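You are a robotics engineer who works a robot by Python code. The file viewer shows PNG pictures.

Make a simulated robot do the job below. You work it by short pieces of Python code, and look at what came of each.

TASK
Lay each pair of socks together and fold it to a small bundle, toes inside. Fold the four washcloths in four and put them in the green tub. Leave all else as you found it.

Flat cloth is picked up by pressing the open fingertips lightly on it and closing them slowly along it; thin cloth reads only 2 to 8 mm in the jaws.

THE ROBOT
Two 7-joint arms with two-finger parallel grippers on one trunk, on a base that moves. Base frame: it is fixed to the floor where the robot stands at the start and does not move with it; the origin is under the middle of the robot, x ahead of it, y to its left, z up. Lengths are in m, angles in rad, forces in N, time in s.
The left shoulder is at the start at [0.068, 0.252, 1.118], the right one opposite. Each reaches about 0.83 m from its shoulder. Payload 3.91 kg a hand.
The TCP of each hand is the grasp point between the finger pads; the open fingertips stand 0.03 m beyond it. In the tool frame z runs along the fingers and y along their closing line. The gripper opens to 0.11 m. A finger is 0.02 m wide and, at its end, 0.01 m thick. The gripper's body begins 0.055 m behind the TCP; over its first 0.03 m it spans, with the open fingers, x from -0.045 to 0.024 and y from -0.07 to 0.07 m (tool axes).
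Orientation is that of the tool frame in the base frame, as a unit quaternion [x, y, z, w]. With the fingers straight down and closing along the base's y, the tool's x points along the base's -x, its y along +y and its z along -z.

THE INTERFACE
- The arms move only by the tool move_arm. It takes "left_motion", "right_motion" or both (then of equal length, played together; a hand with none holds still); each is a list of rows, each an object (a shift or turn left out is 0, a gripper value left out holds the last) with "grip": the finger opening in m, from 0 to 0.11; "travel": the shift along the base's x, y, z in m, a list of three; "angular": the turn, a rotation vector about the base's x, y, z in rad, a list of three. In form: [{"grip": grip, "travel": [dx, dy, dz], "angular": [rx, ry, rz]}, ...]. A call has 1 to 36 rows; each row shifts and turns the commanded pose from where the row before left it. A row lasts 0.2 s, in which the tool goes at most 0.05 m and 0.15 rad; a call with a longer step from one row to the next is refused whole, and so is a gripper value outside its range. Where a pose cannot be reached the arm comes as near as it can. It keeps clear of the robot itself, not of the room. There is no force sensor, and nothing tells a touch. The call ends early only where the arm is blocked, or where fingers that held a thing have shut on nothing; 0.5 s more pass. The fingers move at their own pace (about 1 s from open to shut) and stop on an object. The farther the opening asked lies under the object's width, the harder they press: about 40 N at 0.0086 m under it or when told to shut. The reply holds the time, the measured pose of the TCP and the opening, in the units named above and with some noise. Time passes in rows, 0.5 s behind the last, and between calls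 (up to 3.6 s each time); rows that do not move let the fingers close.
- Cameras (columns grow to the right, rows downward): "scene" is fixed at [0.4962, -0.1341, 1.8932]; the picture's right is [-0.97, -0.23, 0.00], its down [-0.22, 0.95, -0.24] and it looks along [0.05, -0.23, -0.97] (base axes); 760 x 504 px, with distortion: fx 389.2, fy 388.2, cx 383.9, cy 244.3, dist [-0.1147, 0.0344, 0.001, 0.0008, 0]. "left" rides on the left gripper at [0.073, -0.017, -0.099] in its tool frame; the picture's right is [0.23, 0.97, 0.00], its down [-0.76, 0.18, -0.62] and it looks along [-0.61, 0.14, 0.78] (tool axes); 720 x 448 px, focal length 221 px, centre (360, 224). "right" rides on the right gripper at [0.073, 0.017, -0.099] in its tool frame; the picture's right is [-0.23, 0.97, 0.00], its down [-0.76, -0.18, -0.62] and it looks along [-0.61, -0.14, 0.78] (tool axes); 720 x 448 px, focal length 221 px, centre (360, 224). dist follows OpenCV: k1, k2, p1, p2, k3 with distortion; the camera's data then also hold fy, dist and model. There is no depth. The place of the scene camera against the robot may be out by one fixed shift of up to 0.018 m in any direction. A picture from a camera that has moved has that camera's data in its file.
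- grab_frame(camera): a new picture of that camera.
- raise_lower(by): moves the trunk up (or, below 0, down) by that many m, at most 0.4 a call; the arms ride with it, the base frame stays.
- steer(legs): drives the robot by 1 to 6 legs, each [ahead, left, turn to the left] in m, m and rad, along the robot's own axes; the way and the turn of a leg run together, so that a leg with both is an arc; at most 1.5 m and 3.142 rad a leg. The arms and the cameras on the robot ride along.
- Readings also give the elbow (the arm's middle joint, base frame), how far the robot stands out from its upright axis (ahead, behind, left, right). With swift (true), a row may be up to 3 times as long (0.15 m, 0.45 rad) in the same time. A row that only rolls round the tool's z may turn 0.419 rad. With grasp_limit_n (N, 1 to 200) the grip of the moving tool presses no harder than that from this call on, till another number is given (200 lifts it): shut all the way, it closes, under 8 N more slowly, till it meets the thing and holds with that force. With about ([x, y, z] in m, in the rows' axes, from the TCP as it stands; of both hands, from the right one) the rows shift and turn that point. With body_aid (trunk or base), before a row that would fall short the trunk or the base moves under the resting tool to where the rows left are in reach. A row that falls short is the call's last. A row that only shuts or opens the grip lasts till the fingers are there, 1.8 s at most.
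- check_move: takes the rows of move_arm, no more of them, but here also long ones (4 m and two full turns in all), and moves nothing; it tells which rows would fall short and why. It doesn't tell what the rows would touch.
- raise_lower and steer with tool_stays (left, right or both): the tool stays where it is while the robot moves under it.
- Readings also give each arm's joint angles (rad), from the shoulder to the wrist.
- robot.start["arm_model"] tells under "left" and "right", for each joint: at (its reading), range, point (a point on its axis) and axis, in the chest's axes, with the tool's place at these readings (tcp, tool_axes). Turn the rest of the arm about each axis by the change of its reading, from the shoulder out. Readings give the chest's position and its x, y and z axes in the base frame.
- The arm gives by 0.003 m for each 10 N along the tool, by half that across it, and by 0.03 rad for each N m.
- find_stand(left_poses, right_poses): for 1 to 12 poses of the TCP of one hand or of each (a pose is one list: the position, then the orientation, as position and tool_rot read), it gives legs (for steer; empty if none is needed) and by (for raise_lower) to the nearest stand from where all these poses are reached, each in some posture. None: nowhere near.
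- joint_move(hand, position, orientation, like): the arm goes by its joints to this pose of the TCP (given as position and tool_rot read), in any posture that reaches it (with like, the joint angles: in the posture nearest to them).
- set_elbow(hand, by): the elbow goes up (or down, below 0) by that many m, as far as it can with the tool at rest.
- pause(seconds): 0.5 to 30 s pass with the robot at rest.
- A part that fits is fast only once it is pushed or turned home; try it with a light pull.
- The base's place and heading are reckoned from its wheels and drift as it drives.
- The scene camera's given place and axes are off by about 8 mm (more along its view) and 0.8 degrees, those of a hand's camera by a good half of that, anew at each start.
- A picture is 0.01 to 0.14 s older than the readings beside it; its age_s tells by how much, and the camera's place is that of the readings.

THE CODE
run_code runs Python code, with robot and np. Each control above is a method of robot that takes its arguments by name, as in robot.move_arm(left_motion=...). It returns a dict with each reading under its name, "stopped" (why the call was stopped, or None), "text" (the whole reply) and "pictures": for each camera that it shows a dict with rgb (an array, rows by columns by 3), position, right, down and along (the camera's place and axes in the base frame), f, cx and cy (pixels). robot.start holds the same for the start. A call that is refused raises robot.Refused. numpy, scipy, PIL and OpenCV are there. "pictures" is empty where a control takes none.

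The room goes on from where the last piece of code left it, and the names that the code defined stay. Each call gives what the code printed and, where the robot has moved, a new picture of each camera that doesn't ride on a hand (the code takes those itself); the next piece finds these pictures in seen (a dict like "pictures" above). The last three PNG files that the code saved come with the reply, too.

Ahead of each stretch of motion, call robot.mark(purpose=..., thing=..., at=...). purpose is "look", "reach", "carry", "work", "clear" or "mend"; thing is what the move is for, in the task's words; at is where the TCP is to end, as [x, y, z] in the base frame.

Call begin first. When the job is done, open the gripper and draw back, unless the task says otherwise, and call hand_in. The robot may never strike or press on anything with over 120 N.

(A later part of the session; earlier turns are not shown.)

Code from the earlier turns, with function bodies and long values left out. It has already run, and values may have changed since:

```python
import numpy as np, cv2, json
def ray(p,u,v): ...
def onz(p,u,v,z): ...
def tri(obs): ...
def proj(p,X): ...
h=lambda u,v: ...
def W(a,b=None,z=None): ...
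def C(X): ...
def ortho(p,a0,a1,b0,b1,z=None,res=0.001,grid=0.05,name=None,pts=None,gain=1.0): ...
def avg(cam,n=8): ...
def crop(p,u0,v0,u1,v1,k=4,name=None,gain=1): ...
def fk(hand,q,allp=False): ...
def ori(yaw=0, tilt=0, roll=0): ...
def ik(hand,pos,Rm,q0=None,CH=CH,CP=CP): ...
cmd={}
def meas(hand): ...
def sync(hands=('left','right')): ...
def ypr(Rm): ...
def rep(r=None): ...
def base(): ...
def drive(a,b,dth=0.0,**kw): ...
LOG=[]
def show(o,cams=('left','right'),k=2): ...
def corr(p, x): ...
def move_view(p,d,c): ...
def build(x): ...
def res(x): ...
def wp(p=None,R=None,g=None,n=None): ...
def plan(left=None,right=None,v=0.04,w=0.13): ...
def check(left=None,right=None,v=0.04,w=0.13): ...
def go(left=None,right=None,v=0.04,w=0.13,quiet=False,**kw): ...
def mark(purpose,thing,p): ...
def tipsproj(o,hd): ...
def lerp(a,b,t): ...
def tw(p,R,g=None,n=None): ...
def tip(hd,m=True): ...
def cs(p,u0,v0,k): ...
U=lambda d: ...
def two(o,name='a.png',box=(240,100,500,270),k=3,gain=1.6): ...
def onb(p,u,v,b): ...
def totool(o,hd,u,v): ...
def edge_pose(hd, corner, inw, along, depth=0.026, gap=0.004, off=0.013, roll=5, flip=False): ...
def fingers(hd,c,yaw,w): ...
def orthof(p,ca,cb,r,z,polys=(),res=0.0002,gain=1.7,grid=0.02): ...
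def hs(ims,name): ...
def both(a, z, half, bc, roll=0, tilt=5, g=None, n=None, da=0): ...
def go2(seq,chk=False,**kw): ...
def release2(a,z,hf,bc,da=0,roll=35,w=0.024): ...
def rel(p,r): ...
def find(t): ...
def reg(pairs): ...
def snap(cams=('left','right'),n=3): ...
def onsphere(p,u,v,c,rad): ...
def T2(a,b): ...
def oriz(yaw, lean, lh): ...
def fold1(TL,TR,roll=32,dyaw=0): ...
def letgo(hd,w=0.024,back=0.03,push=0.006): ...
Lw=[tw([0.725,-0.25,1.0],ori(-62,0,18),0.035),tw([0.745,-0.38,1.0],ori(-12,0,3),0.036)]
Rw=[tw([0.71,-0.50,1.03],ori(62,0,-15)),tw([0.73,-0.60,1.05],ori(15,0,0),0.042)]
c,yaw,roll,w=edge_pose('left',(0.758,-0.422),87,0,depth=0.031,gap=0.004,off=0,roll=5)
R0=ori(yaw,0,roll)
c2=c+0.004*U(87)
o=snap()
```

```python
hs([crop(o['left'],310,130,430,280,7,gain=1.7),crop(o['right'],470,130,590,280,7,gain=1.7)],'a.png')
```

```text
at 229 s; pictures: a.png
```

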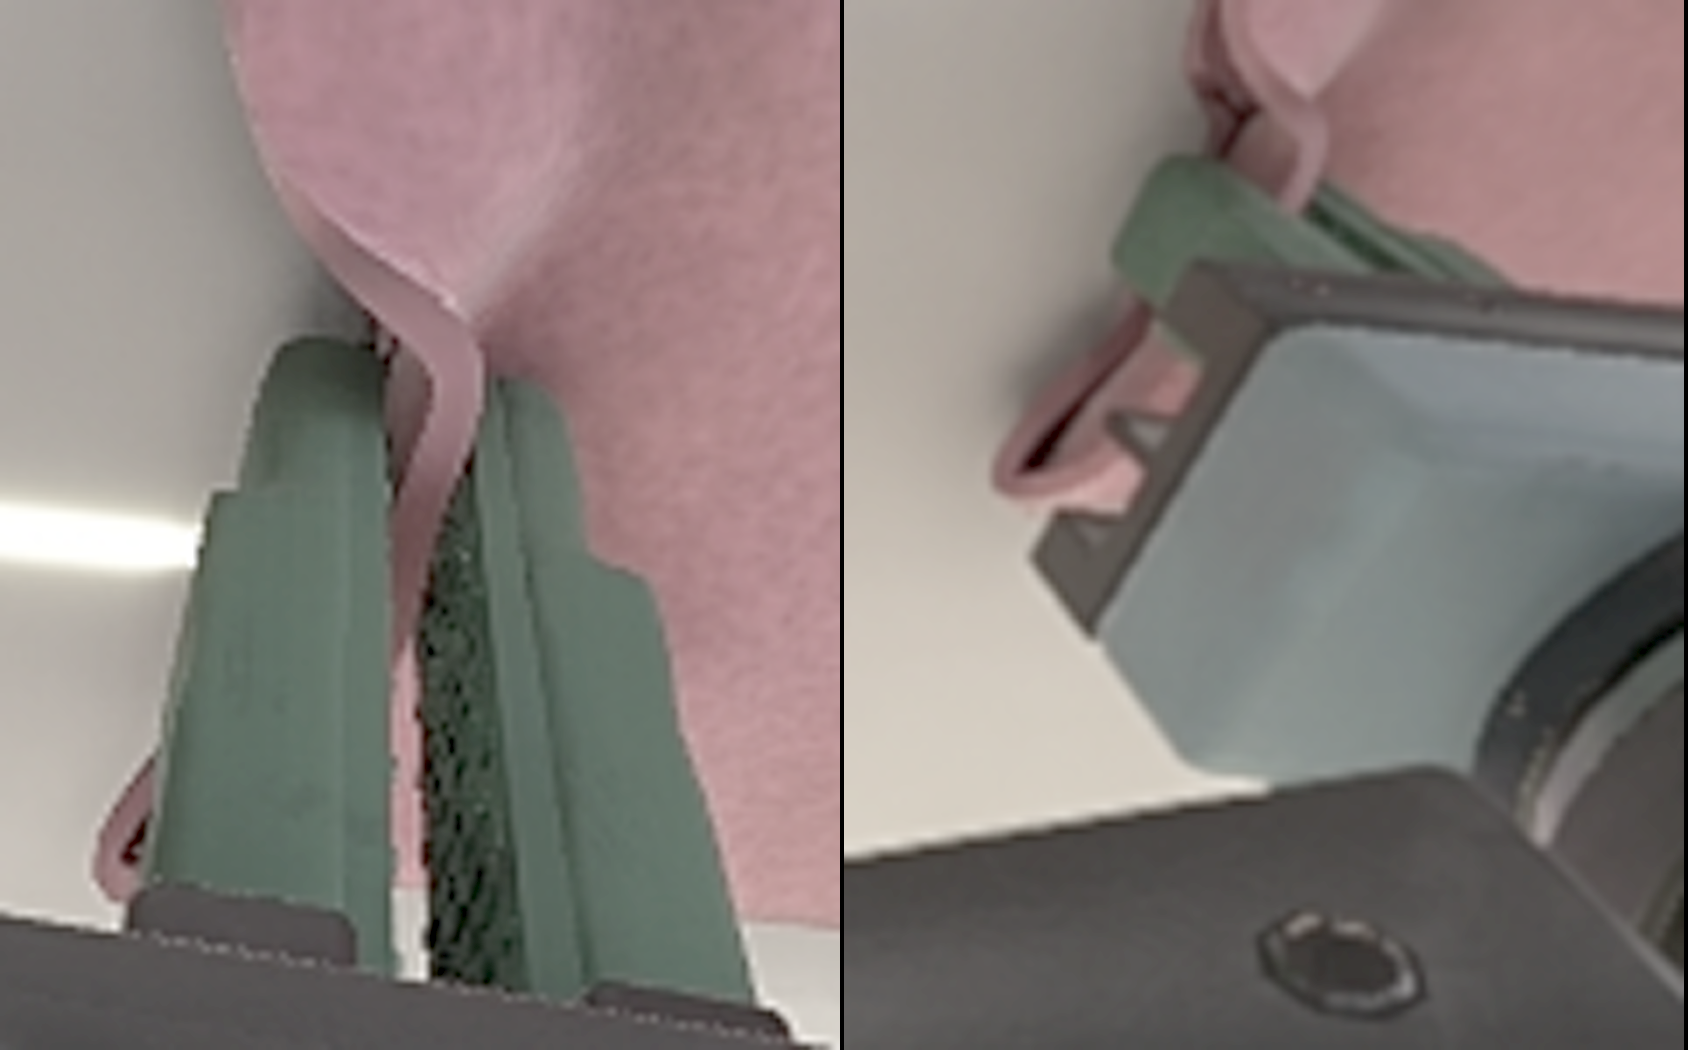

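```python
P0=tip('left',False)[:2].copy();dv=U(88.5)
arc=lambda d,z,r,n=None:tw([*(P0+dv*d),z],ori(-2,0,-r),n=n)
mark('work','pink washcloth',[0.764,-0.175,0.963])
go(left=[arc(0.007,0.95,0,2),arc(0.031,0.985,6,2)])
o=snap();hs([crop(o['left'],260,60,500,300,4,gain=1.7),crop(o['right'],440,100,620,300,4,gain=1.7)],'a.png')
```

```text
t 230.2 stopped None
  left [ 0.761  -0.3716  1.0159] [-2.   0.1 -5.7] w 0.0053 err [ 0.0012 -0.0012  0.0011] q [ 2.28  0.26 -1.6   1.61  1.81 -1.49  1.3 ]
  right [ 0.7299 -0.6003  1.08  ] [15.1 -0.2  0.2] w 0.0424 err [-0.0001 -0.0003  0.    ] q [ 2.42  0.88 -1.55  1.95  1.9  -1.75  0.86]
at 230 s; pictures: scene, a.png
```

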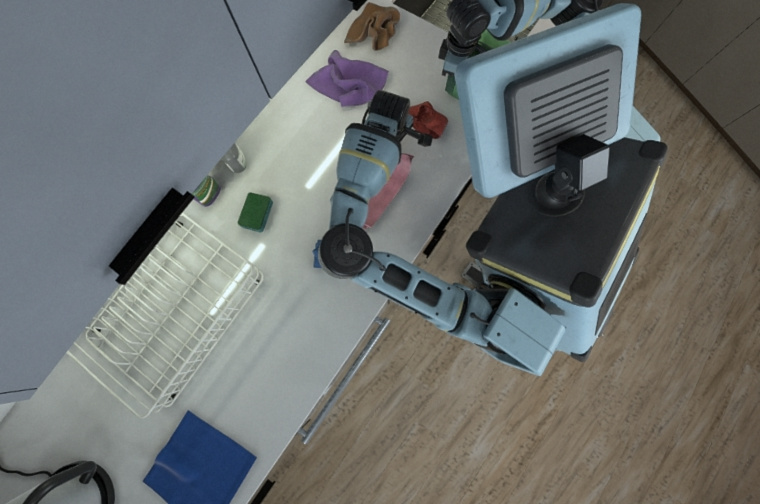

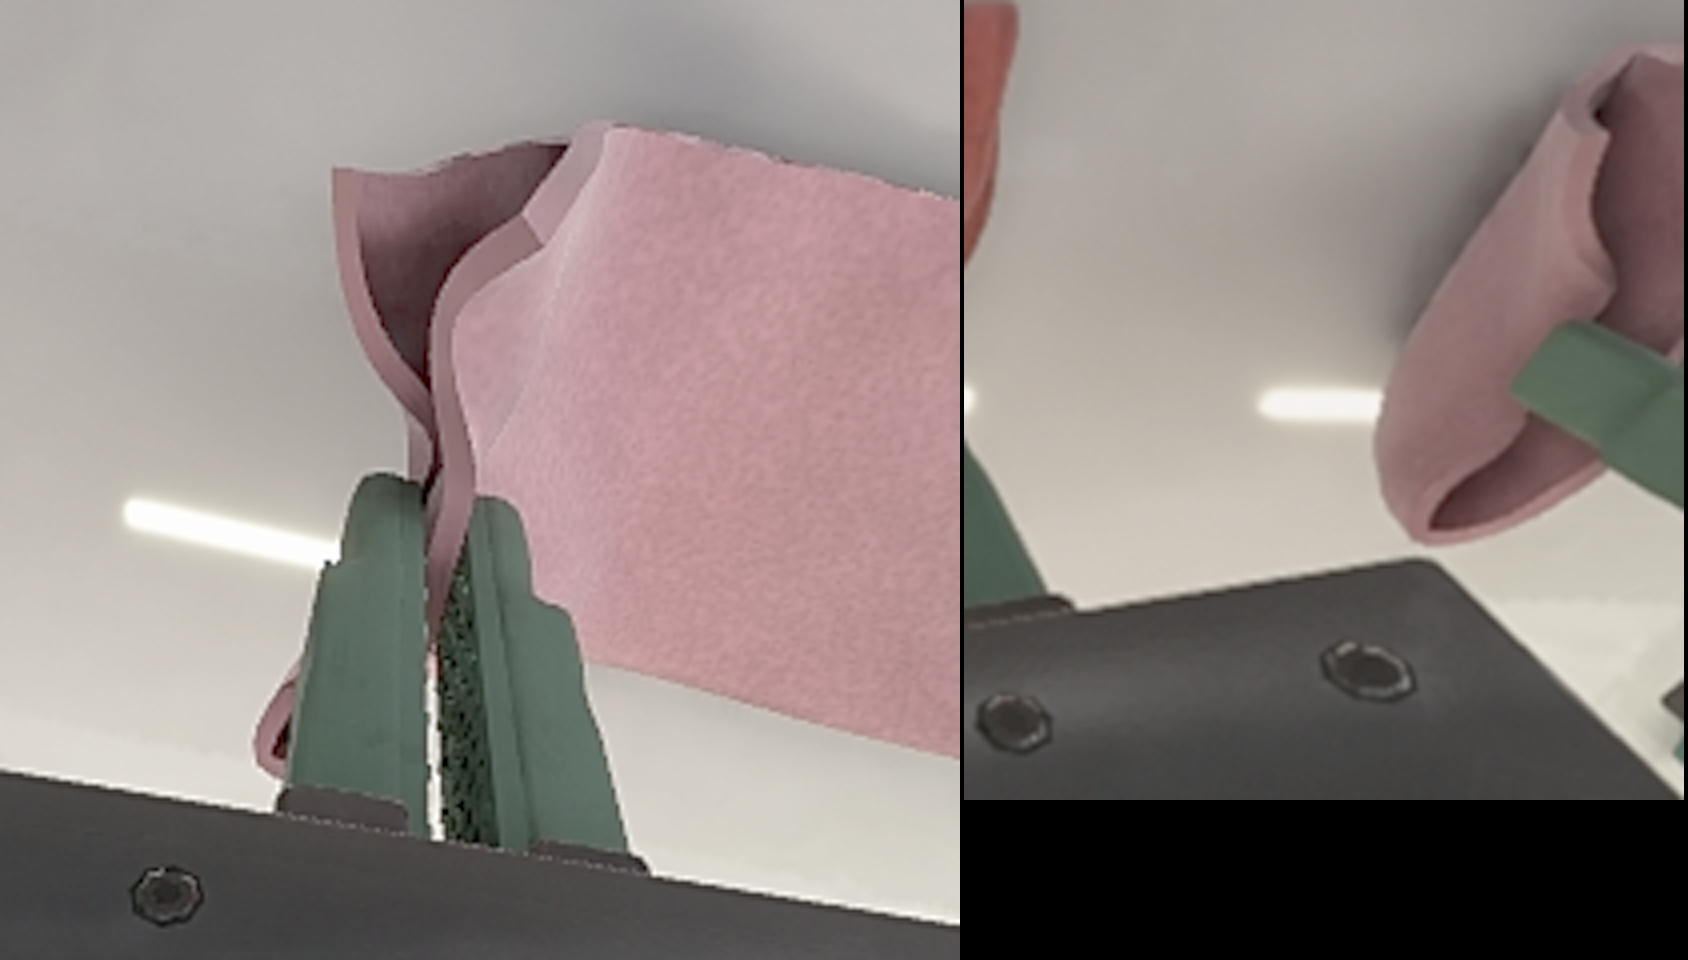

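```python
go(left=[arc(0.07,1.005,13,2),arc(0.115,1.003,20,2),arc(0.155,0.982,26,2),arc(0.183,0.957,30,2)])
print(tip('left'))
o=snap(('left','right','scene'));show(o,('left',));hs([crop(o['right'],400,80,640,300,4,gain=1.7),ortho(o['left'],0.66,0.88,-0.36,-0.10,z=0.92,res=0.0003,grid=0.02,gain=1.6)],'a.png')
```

```text
t 232.3 stopped None
  left [ 0.7651 -0.2066  0.9841] [ -1.9   0.2 -30. ] w 0.0051 err [0.0009 0.     0.0011] q [ 2.06  0.89 -1.48  1.87  1.91 -1.23  0.89]
  right [ 0.7298 -0.5998  1.0801] [15.1 -0.1  0.2] w 0.0424 err [-0.0002  0.0002  0.0001] q [ 2.42  0.88 -1.55  1.95  1.9  -1.76  0.86]
[ 0.7647 -0.2215  0.9581]
at 232 s; pictures: scene, l.png, a.png
```

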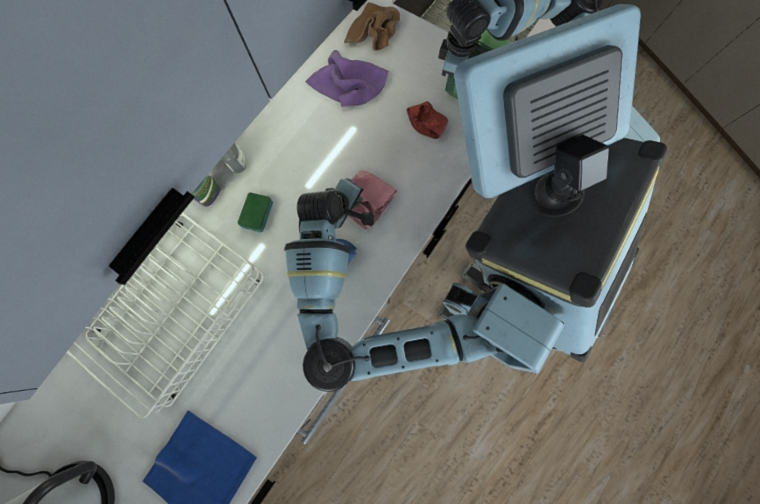

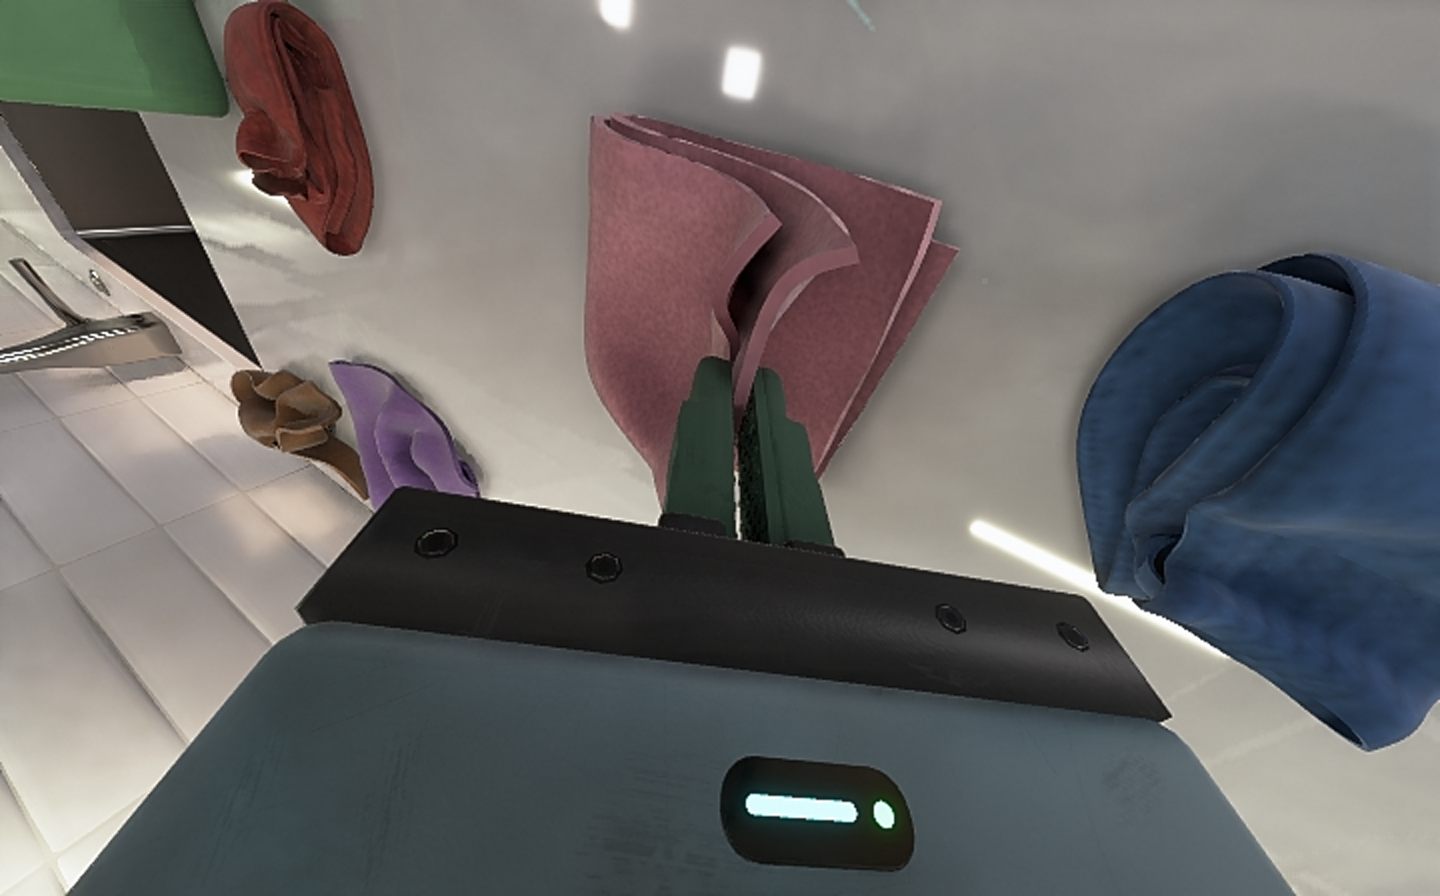

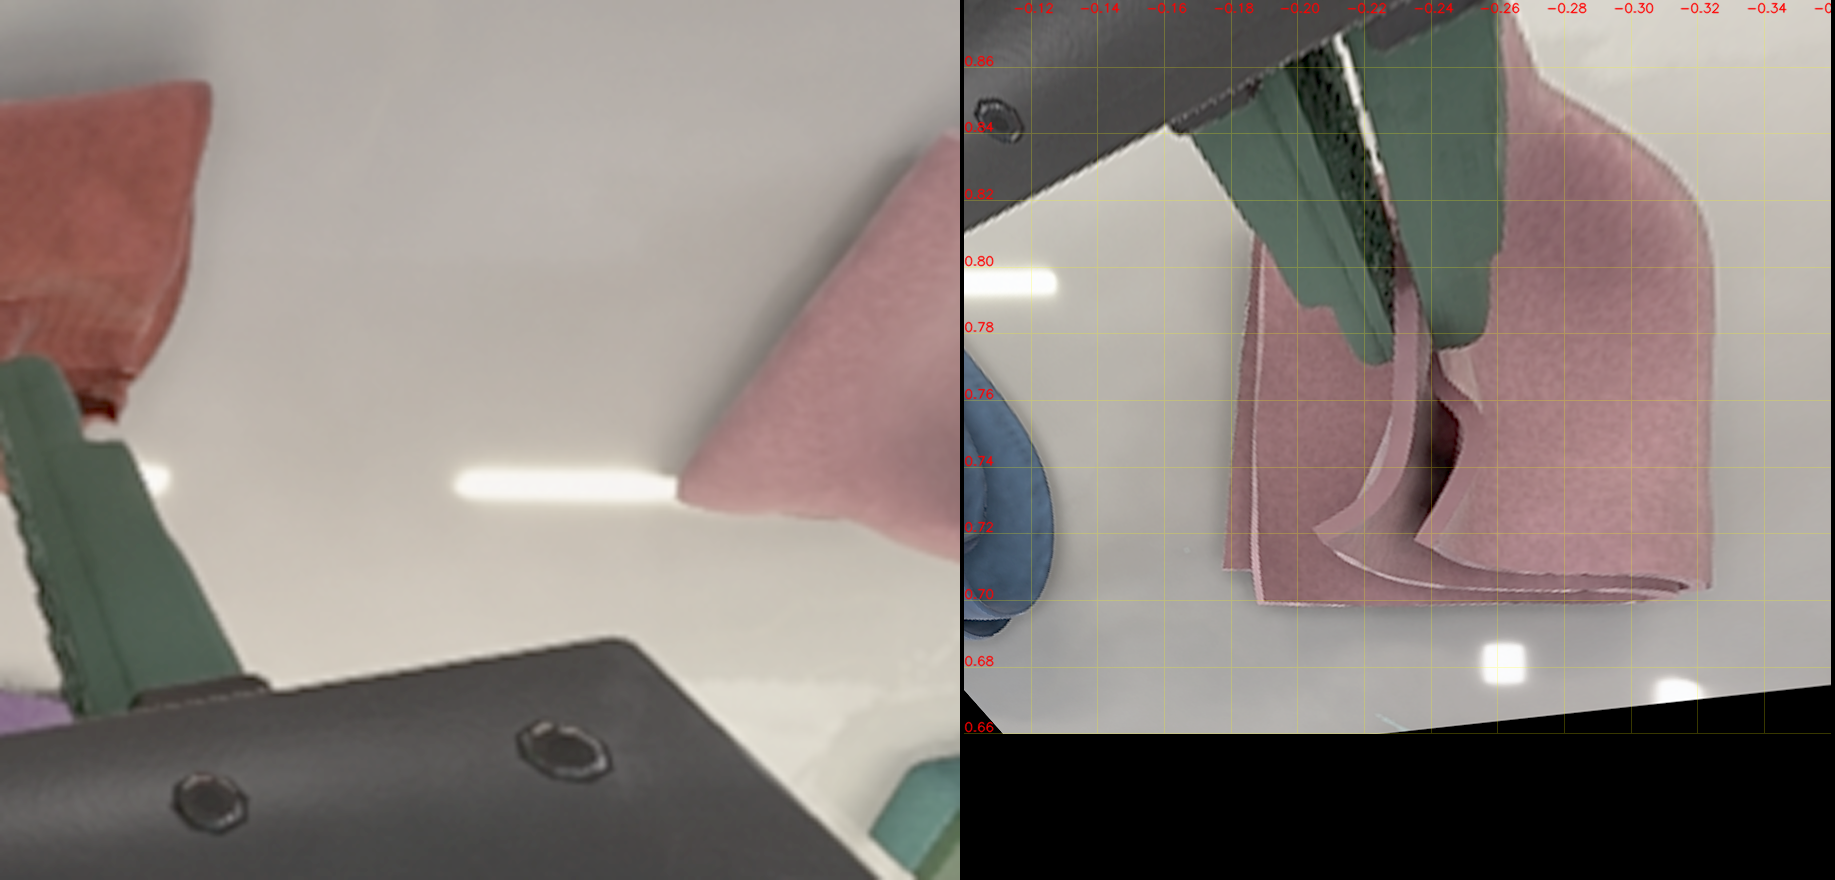

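```python
go(left=[tw([0.764,-0.211,0.938],ori(-2,0,-32),n=2)],quiet=True)
mark('clear','pink washcloth',[0.76,-0.16,1.06])
L=letgo('left',0.030,0.035,0.004)
go(left=L,quiet=True)
mark('reach','pink washcloth',[0.76,-0.335,1.02])
Lw=[tw([0.76,-0.16,1.02],ori(-8,5,-22),0.032),tw([0.73,-0.08,1.08],ori(-20,20,-8),0.032)]
Rw=[tw([0.745,-0.50,1.04],ori(8,0,3),0.042),tw([0.76,-0.335,0.99],ori(0,0,10),0.042)]
go(Lw,Rw)
o=snap(('left','right','scene'));show(o,('right',));hs([ortho(o['right'],0.66,0.88,-0.38,-0.12,z=0.925,res=0.0003,grid=0.02,gain=1.6),ortho(o['left'],0.66,0.88,-0.38,-0.12,z=0.925,res=0.0003,grid=0.02,gain=1.6)],'a.png')
```

```text
t 237.0 stopped None
  left [ 0.7231 -0.0734  1.1087] [-19.9  19.9  -7.8] w 0.0333 err [ 0.0012 -0.0008  0.0008] q [ 2.32  1.2  -1.33  2.06  1.83 -1.58  0.53]
  right [ 0.7597 -0.3404  1.0189] [-0.1 -0.1  9.8] w 0.0424 err [-0.0003 -0.0002 -0.0006] q [ 2.28  0.24 -1.59  1.6   1.82 -1.43  1.38]
at 237 s; pictures: scene, r.png, a.png
```

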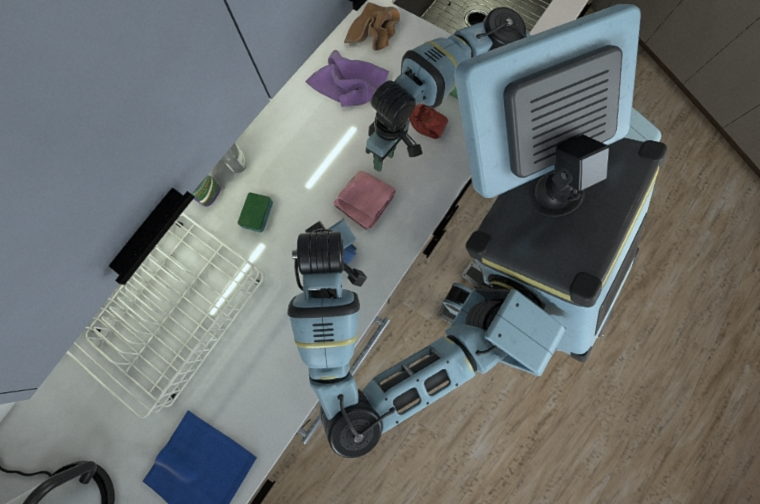

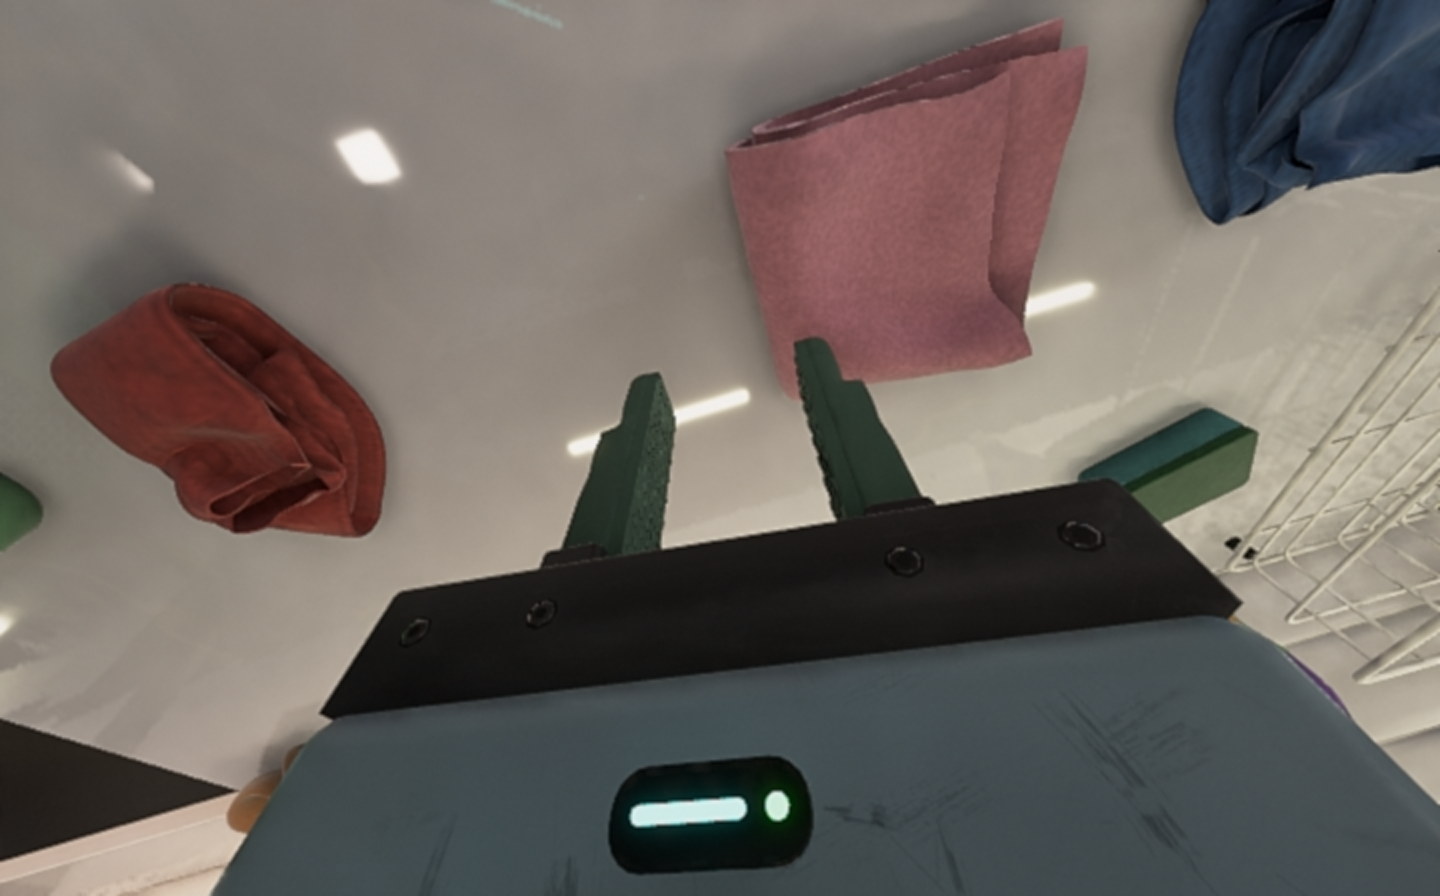

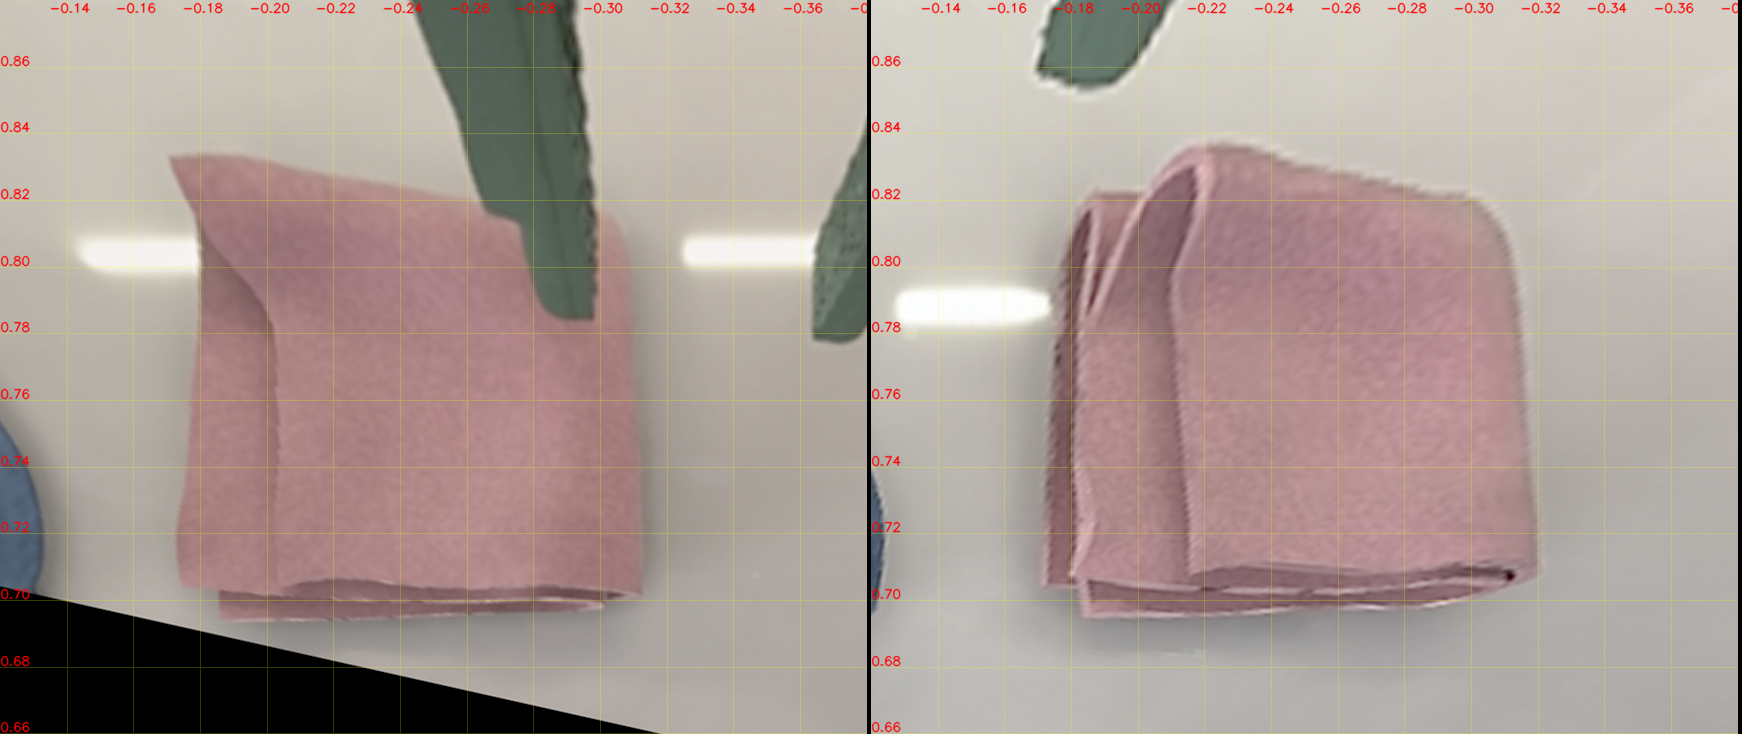

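```python
oo=LOG[-2]
hs([ortho(oo['right'],0.55,0.82,-0.89,-0.62,z=0.93,res=0.0004,grid=0.02,gain=1.6),ortho(oo['right'],0.55,0.82,-0.89,-0.62,z=1.013,res=0.0004,grid=0.02,gain=1.6)],'a.png')
c,yaw,roll,w=edge_pose('right',(0.760,-0.311),88,0,depth=0.036,gap=0.006,off=0,roll=10,flip=True);print(c,yaw,roll,w)
TC=np.array([0.678,-0.7545])
def tubway(dz,sg=-1,yaw=0,lean_end=6):
    # sg: travel direction in b
    out=[]
    for off,z,ln in[(-0.018,1.05,14),(-0.024,1.015,18),(-0.013,0.995,16),(0.005,0.972,12),(0.022,0.954,9),(0.033,0.945,lean_end)]:
        out.append(tw([TC[0],TC[1]+sg*off,z+dz],ori(yaw,0,-sg*ln),n=2))
    return out
check(right=[tw([0.76,-0.32,1.08],ori(0,0,5)),tw([0.74,-0.5,1.15],ori(0,0,5)),tw([0.68,-0.735,1.15],ori(0,0,10))]+tubway(0.018),v=0.05)
```

```text
[ 0.7605 -0.296 ] -2 10 0.041999999999999996
23 rows: every row is in reach
at 237 s; pictures: scene, a.png
```

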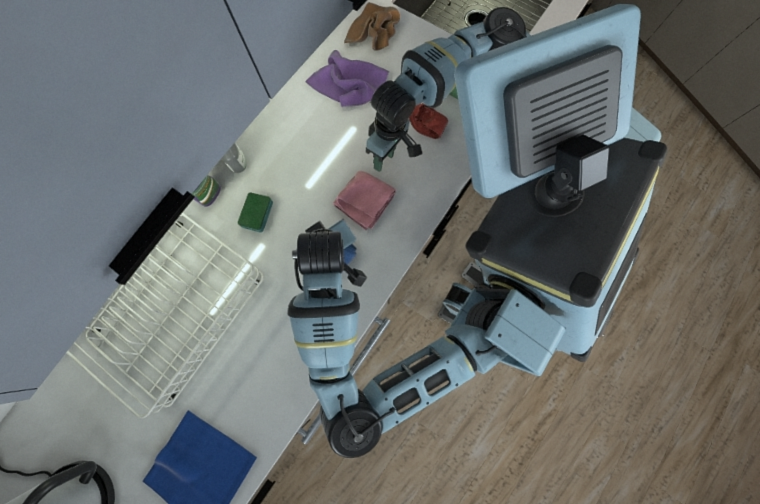

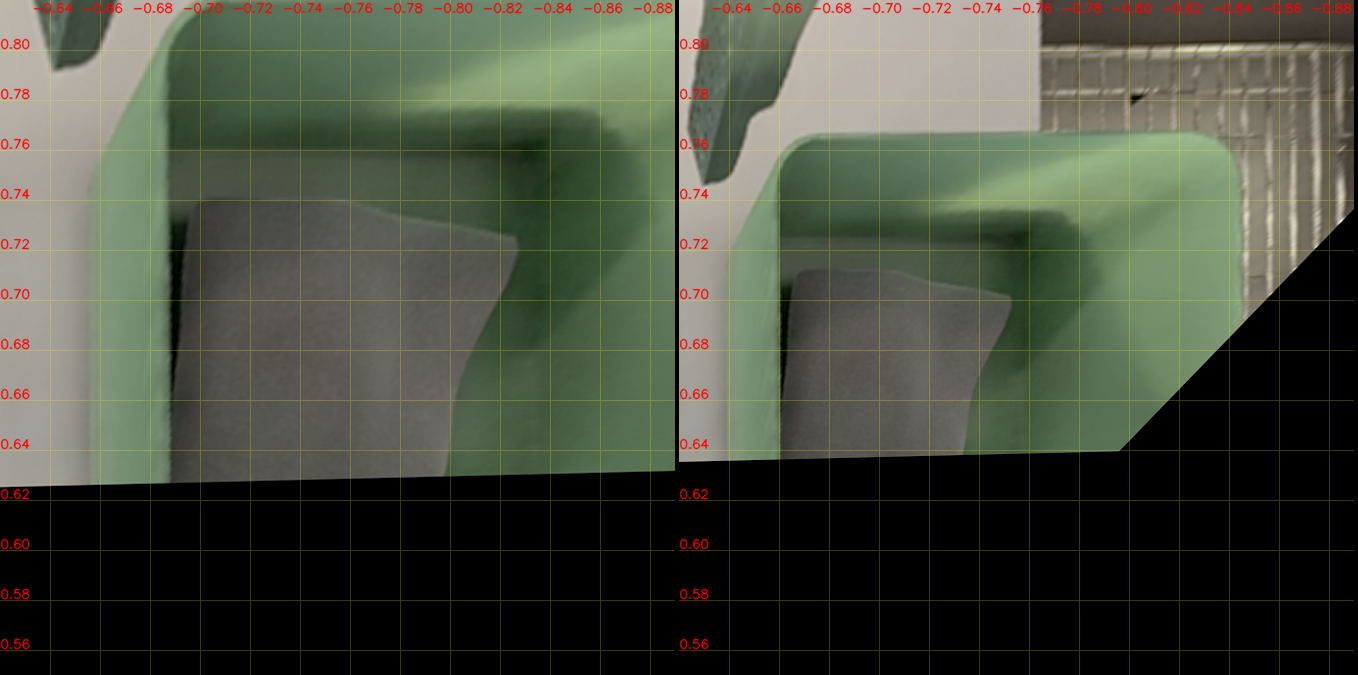

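```python
R0=ori(yaw,0,roll);c2=c+0.004*U(88)
mark('reach','pink washcloth',[*c,0.946])
go(right=[tw([*c,0.95],R0,w,n=2),tw([*c,0.916],R0,w,n=2),tw([*c2,0.916],R0,0.0,n=7),wp(n=2)])
print(tip('right'))
o=snap();two(o,box=(200,40,560,300),k=2)
```

```text
t 241.3 stopped None
  left [ 0.7222 -0.0736  1.109 ] [-19.9  19.9  -7.8] w 0.0333 err [ 0.0003 -0.001   0.0011] q [ 2.32  1.2  -1.33  2.06  1.83 -1.58  0.53]
  right [ 0.7607 -0.2975  0.9541] [-2.1  0.5 10.6] w 0.0091 err [ 0.0002 -0.0002  0.0086] q [ 2.19  0.12 -1.66  1.53  1.71 -1.31  1.45]
[ 0.7612 -0.2919  0.9246]
at 241 s; pictures: scene, a.png
```

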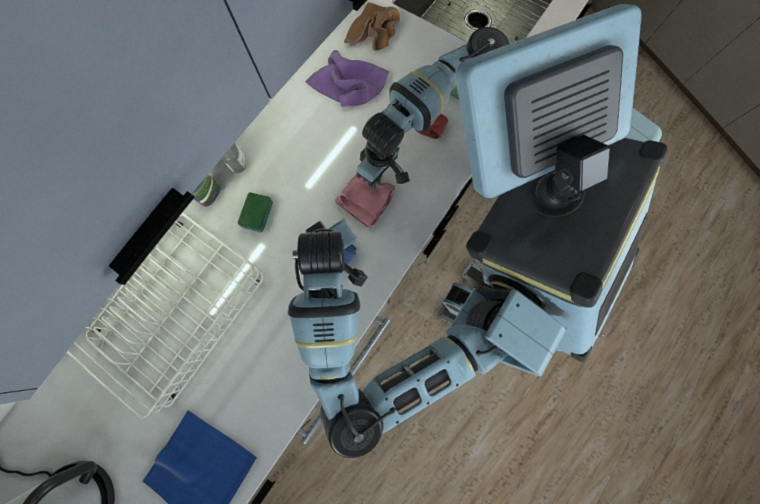

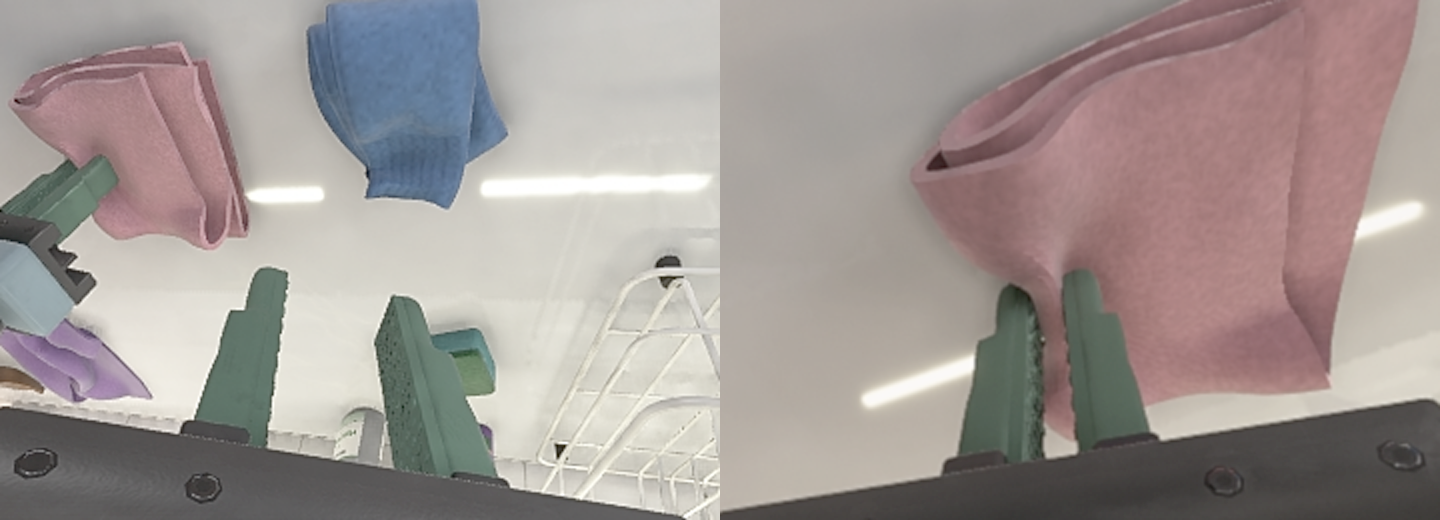

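```python
mark('carry','pink washcloth',[0.678,-0.79,0.995])
go(right=[tw([0.761,-0.285,0.97],ori(-2,0,8),n=2),tw([0.76,-0.29,1.05],ori(-1,0,5),n=3),tw([0.745,-0.38,1.12],ori(0,0,5)),tw([0.71,-0.56,1.15],ori(0,0,7)),tw([0.682,-0.70,1.15],ori(0,0,9)),tw([0.678,-0.742,1.135],ori(0,0,10),n=2)])
o=snap(('left','right','scene'));show(o,('right','left'))
```

```text
t 245.7 stopped None
  left [ 0.7231 -0.0726  1.1085] [-19.9  19.8  -7.9] w 0.0333 err [ 0.0012 -0.      0.0006] q [ 2.32  1.2  -1.33  2.06  1.83 -1.58  0.53]
  right [ 0.6778 -0.748   1.1648] [-0.1  0.1  9.9] w 0.008 err [-0.0002 -0.0008  0.0003] q [ 2.46  1.26 -1.31  1.87  2.06 -2.01  0.81]
at 249 s; pictures: scene, r.png, l.png
```

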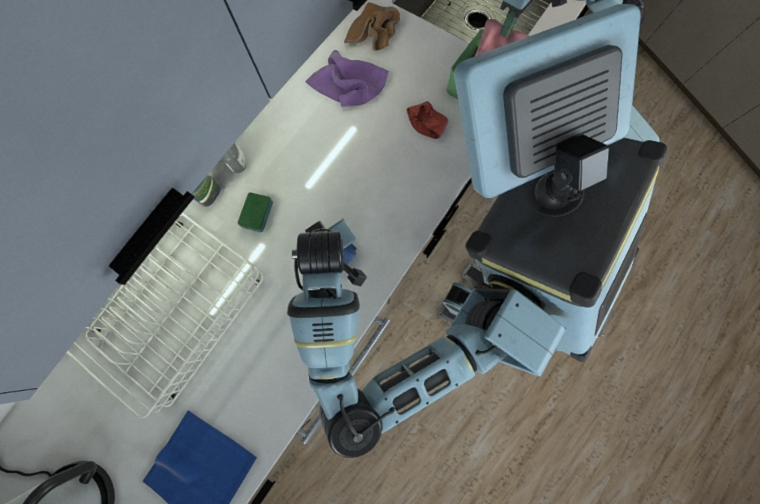

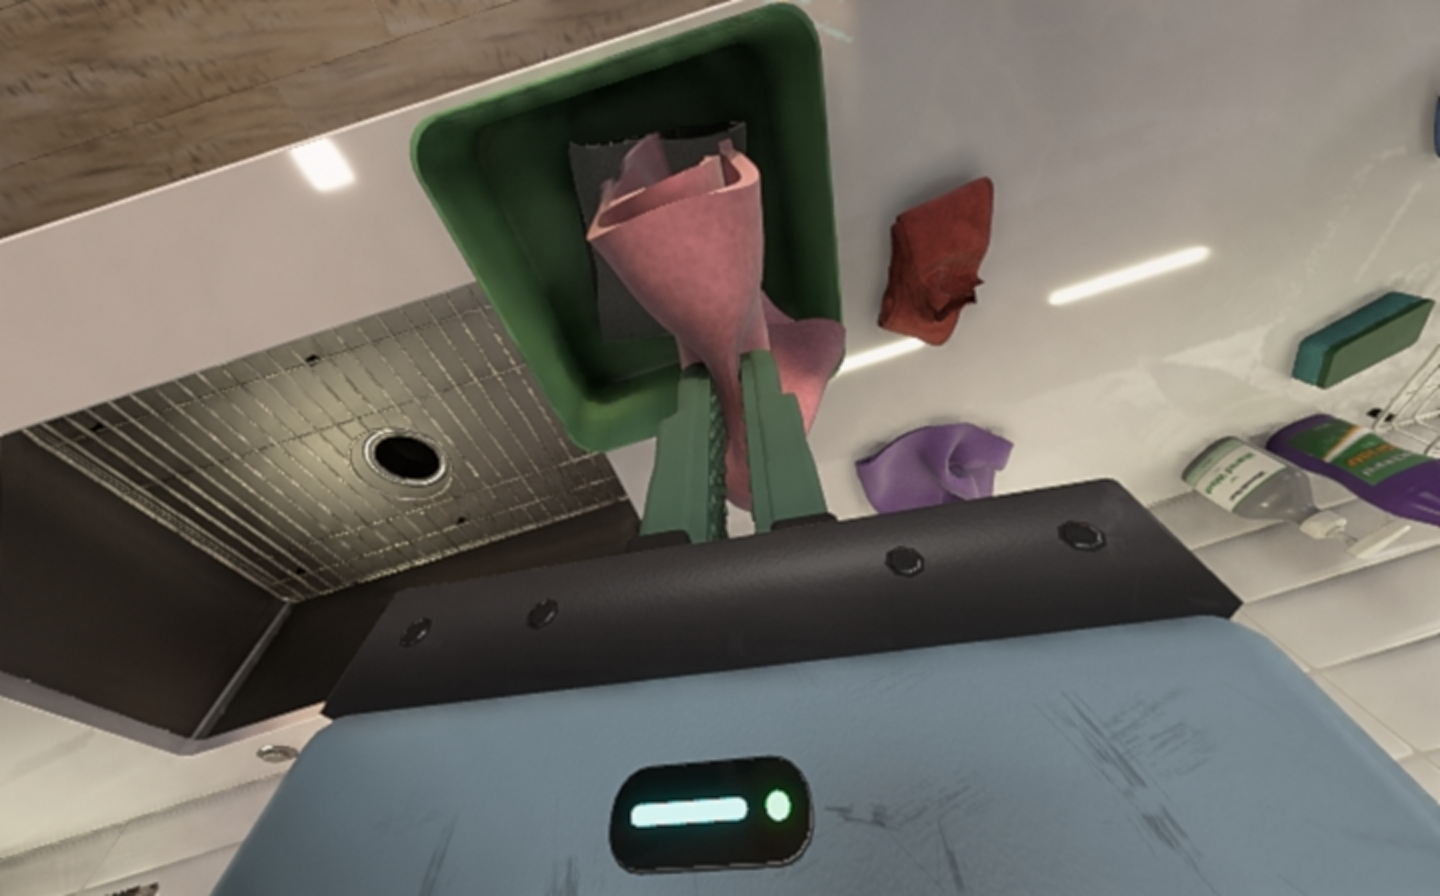

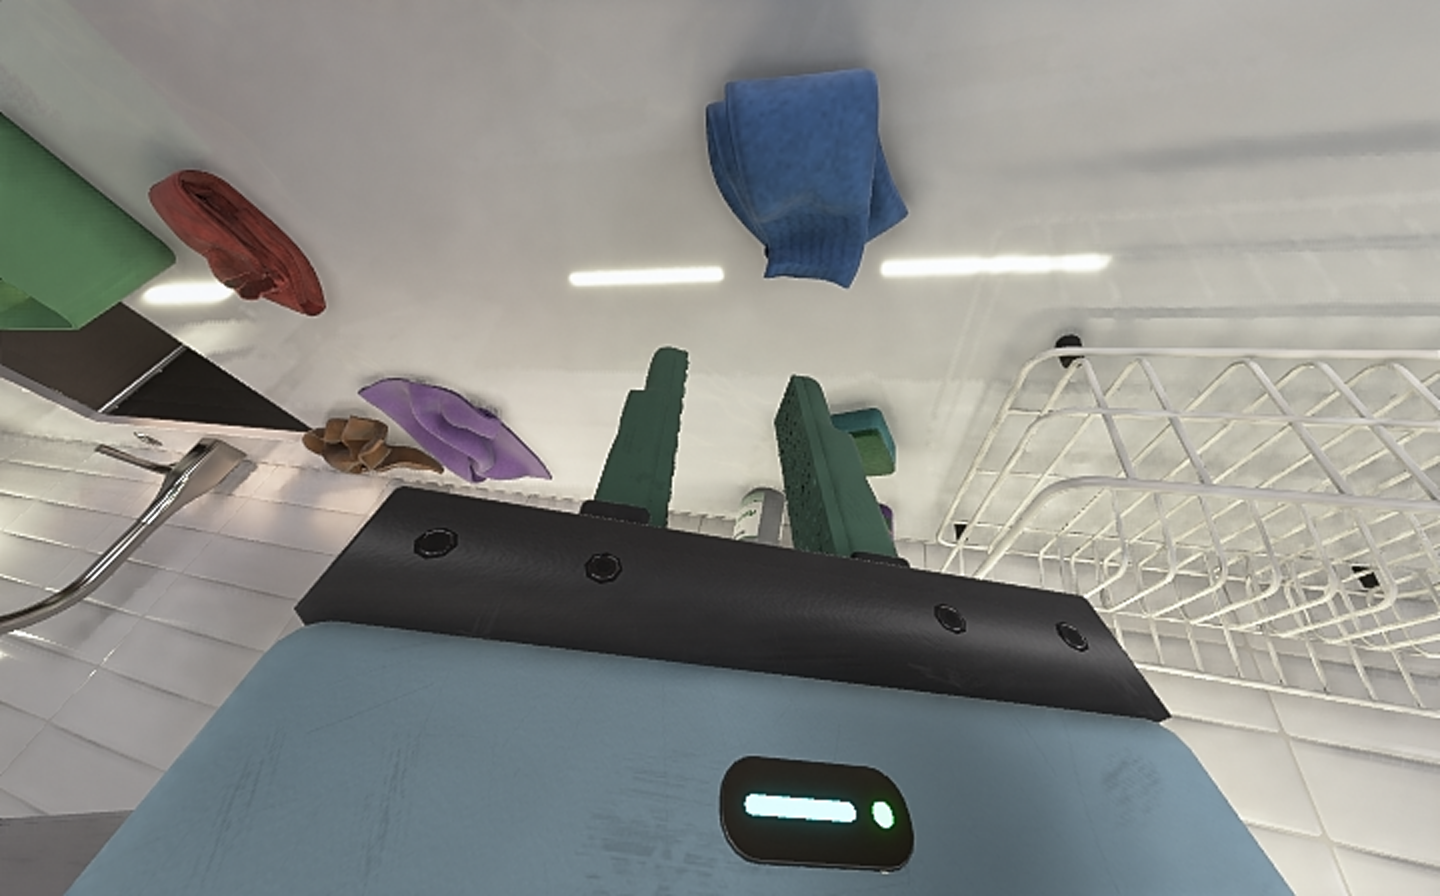

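```python
for u,v in[(655,135),(725,142),(630,150),(590,237),(758,170),(843,335)]:
    print((u,v),[np.round(C(onz(o['right'],*h(u,v),z)),3).tolist() for z in(1.02,1.05,1.1,1.14)])
hs([crop(o['scene'],440,0,560,90,8,gain=1.5),crop(o['right'],270,40,440,260,4,gain=2)],'a.png')
print(C(o['right']['position']))
```

```text
(655, 135) [[0.611, -0.741, 1.02], [0.61, -0.742, 1.05], [0.608, -0.744, 1.1], [0.607, -0.746, 1.14]]
(725, 142) [[0.621, -0.711, 1.02], [0.619, -0.716, 1.05], [0.615, -0.724, 1.1], [0.613, -0.73, 1.14]]
(630, 150) [[0.613, -0.753, 1.02], [0.612, -0.753, 1.05], [0.61, -0.752, 1.1], [0.609, -0.752, 1.14]]
(590, 237) [[0.642, -0.785, 1.02], [0.637, -0.781, 1.05], [0.629, -0.774, 1.1], [0.623, -0.768, 1.14]]
(758, 170) [[0.636, -0.698, 1.02], [0.632, -0.704, 1.05], [0.625, -0.715, 1.1], [0.62, -0.724, 1.14]]
(843, 335) [[0.734, -0.662, 1.02], [0.718, -0.673, 1.05], [0.691, -0.691, 1.1], [0.67, -0.706, 1.14]]
[ 0.6037 -0.7507  1.263 ]
at 249 s; pictures: a.png
```

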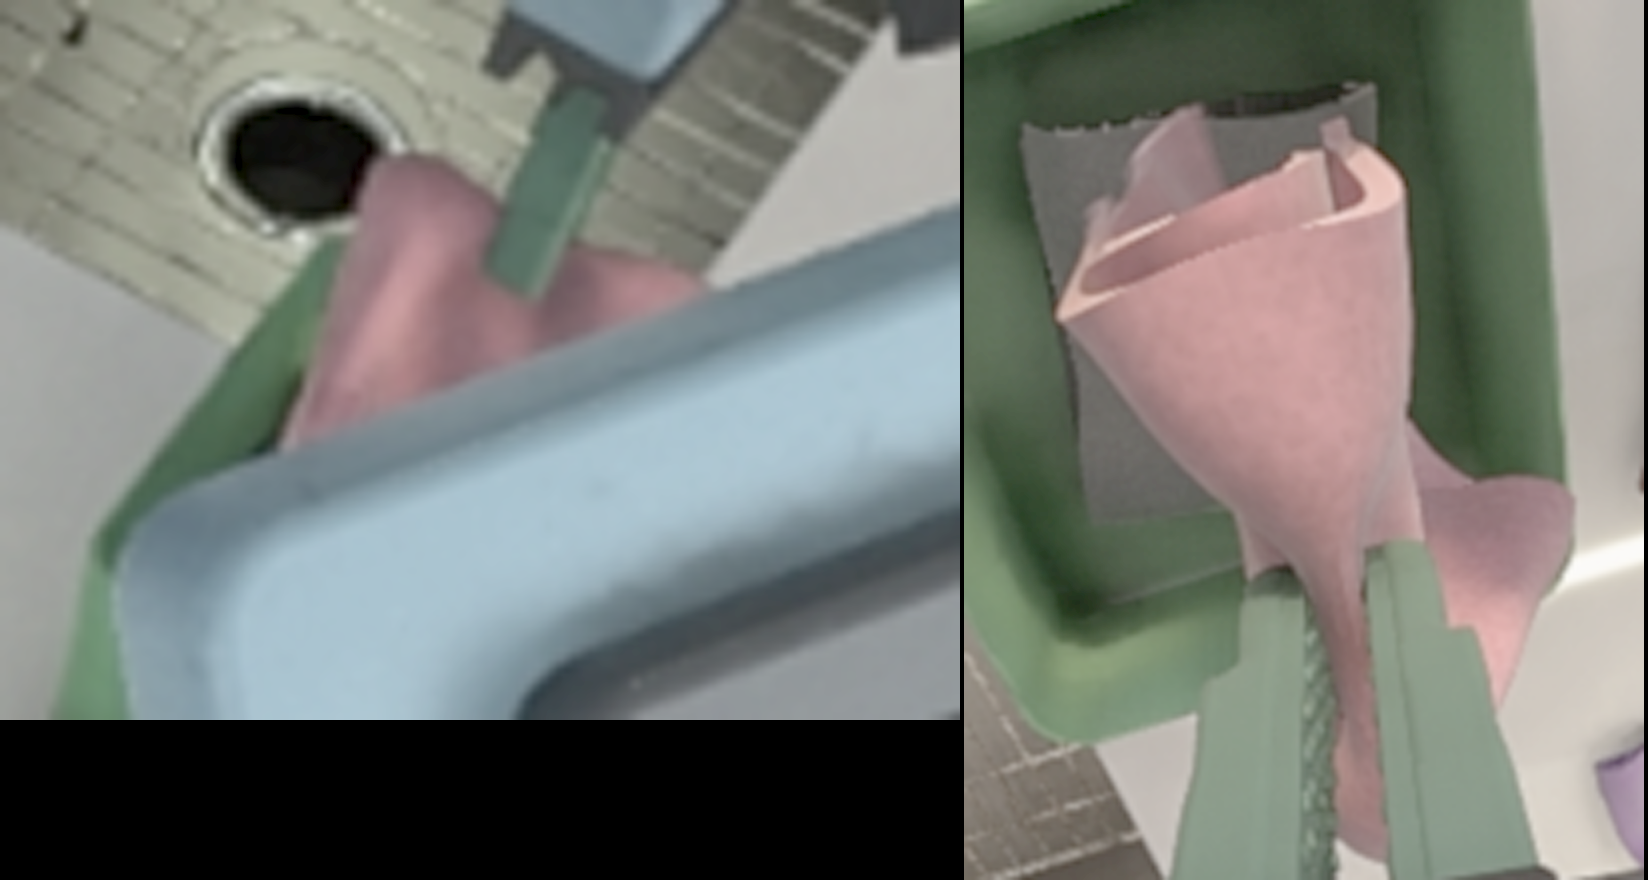

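```python
go(right=[tw([0.678,-0.752,1.095],ori(0,0,12),n=2),tw([0.678,-0.738,1.06],ori(0,0,17),n=2),tw([0.678,-0.728,1.036],ori(0,0,20),n=2)])
o=snap(('right',));crop(o['right'],200,0,520,280,4,'a.png',gain=2.2);None
```

```text
t 251.1 stopped None
  left [ 0.723  -0.073   1.1087] [-19.9  19.8  -7.9] w 0.0333 err [ 0.0012 -0.0004  0.0008] q [ 2.32  1.2  -1.33  2.06  1.83 -1.58  0.53]
  right [ 0.6775 -0.7392  1.0648] [ 0.1  0.1 20. ] w 0.008 err [-0.0005 -0.0009  0.0006] q [ 2.23  1.44 -1.36  2.02  2.04 -1.68  0.69]
at 252 s; pictures: scene, a.png
```

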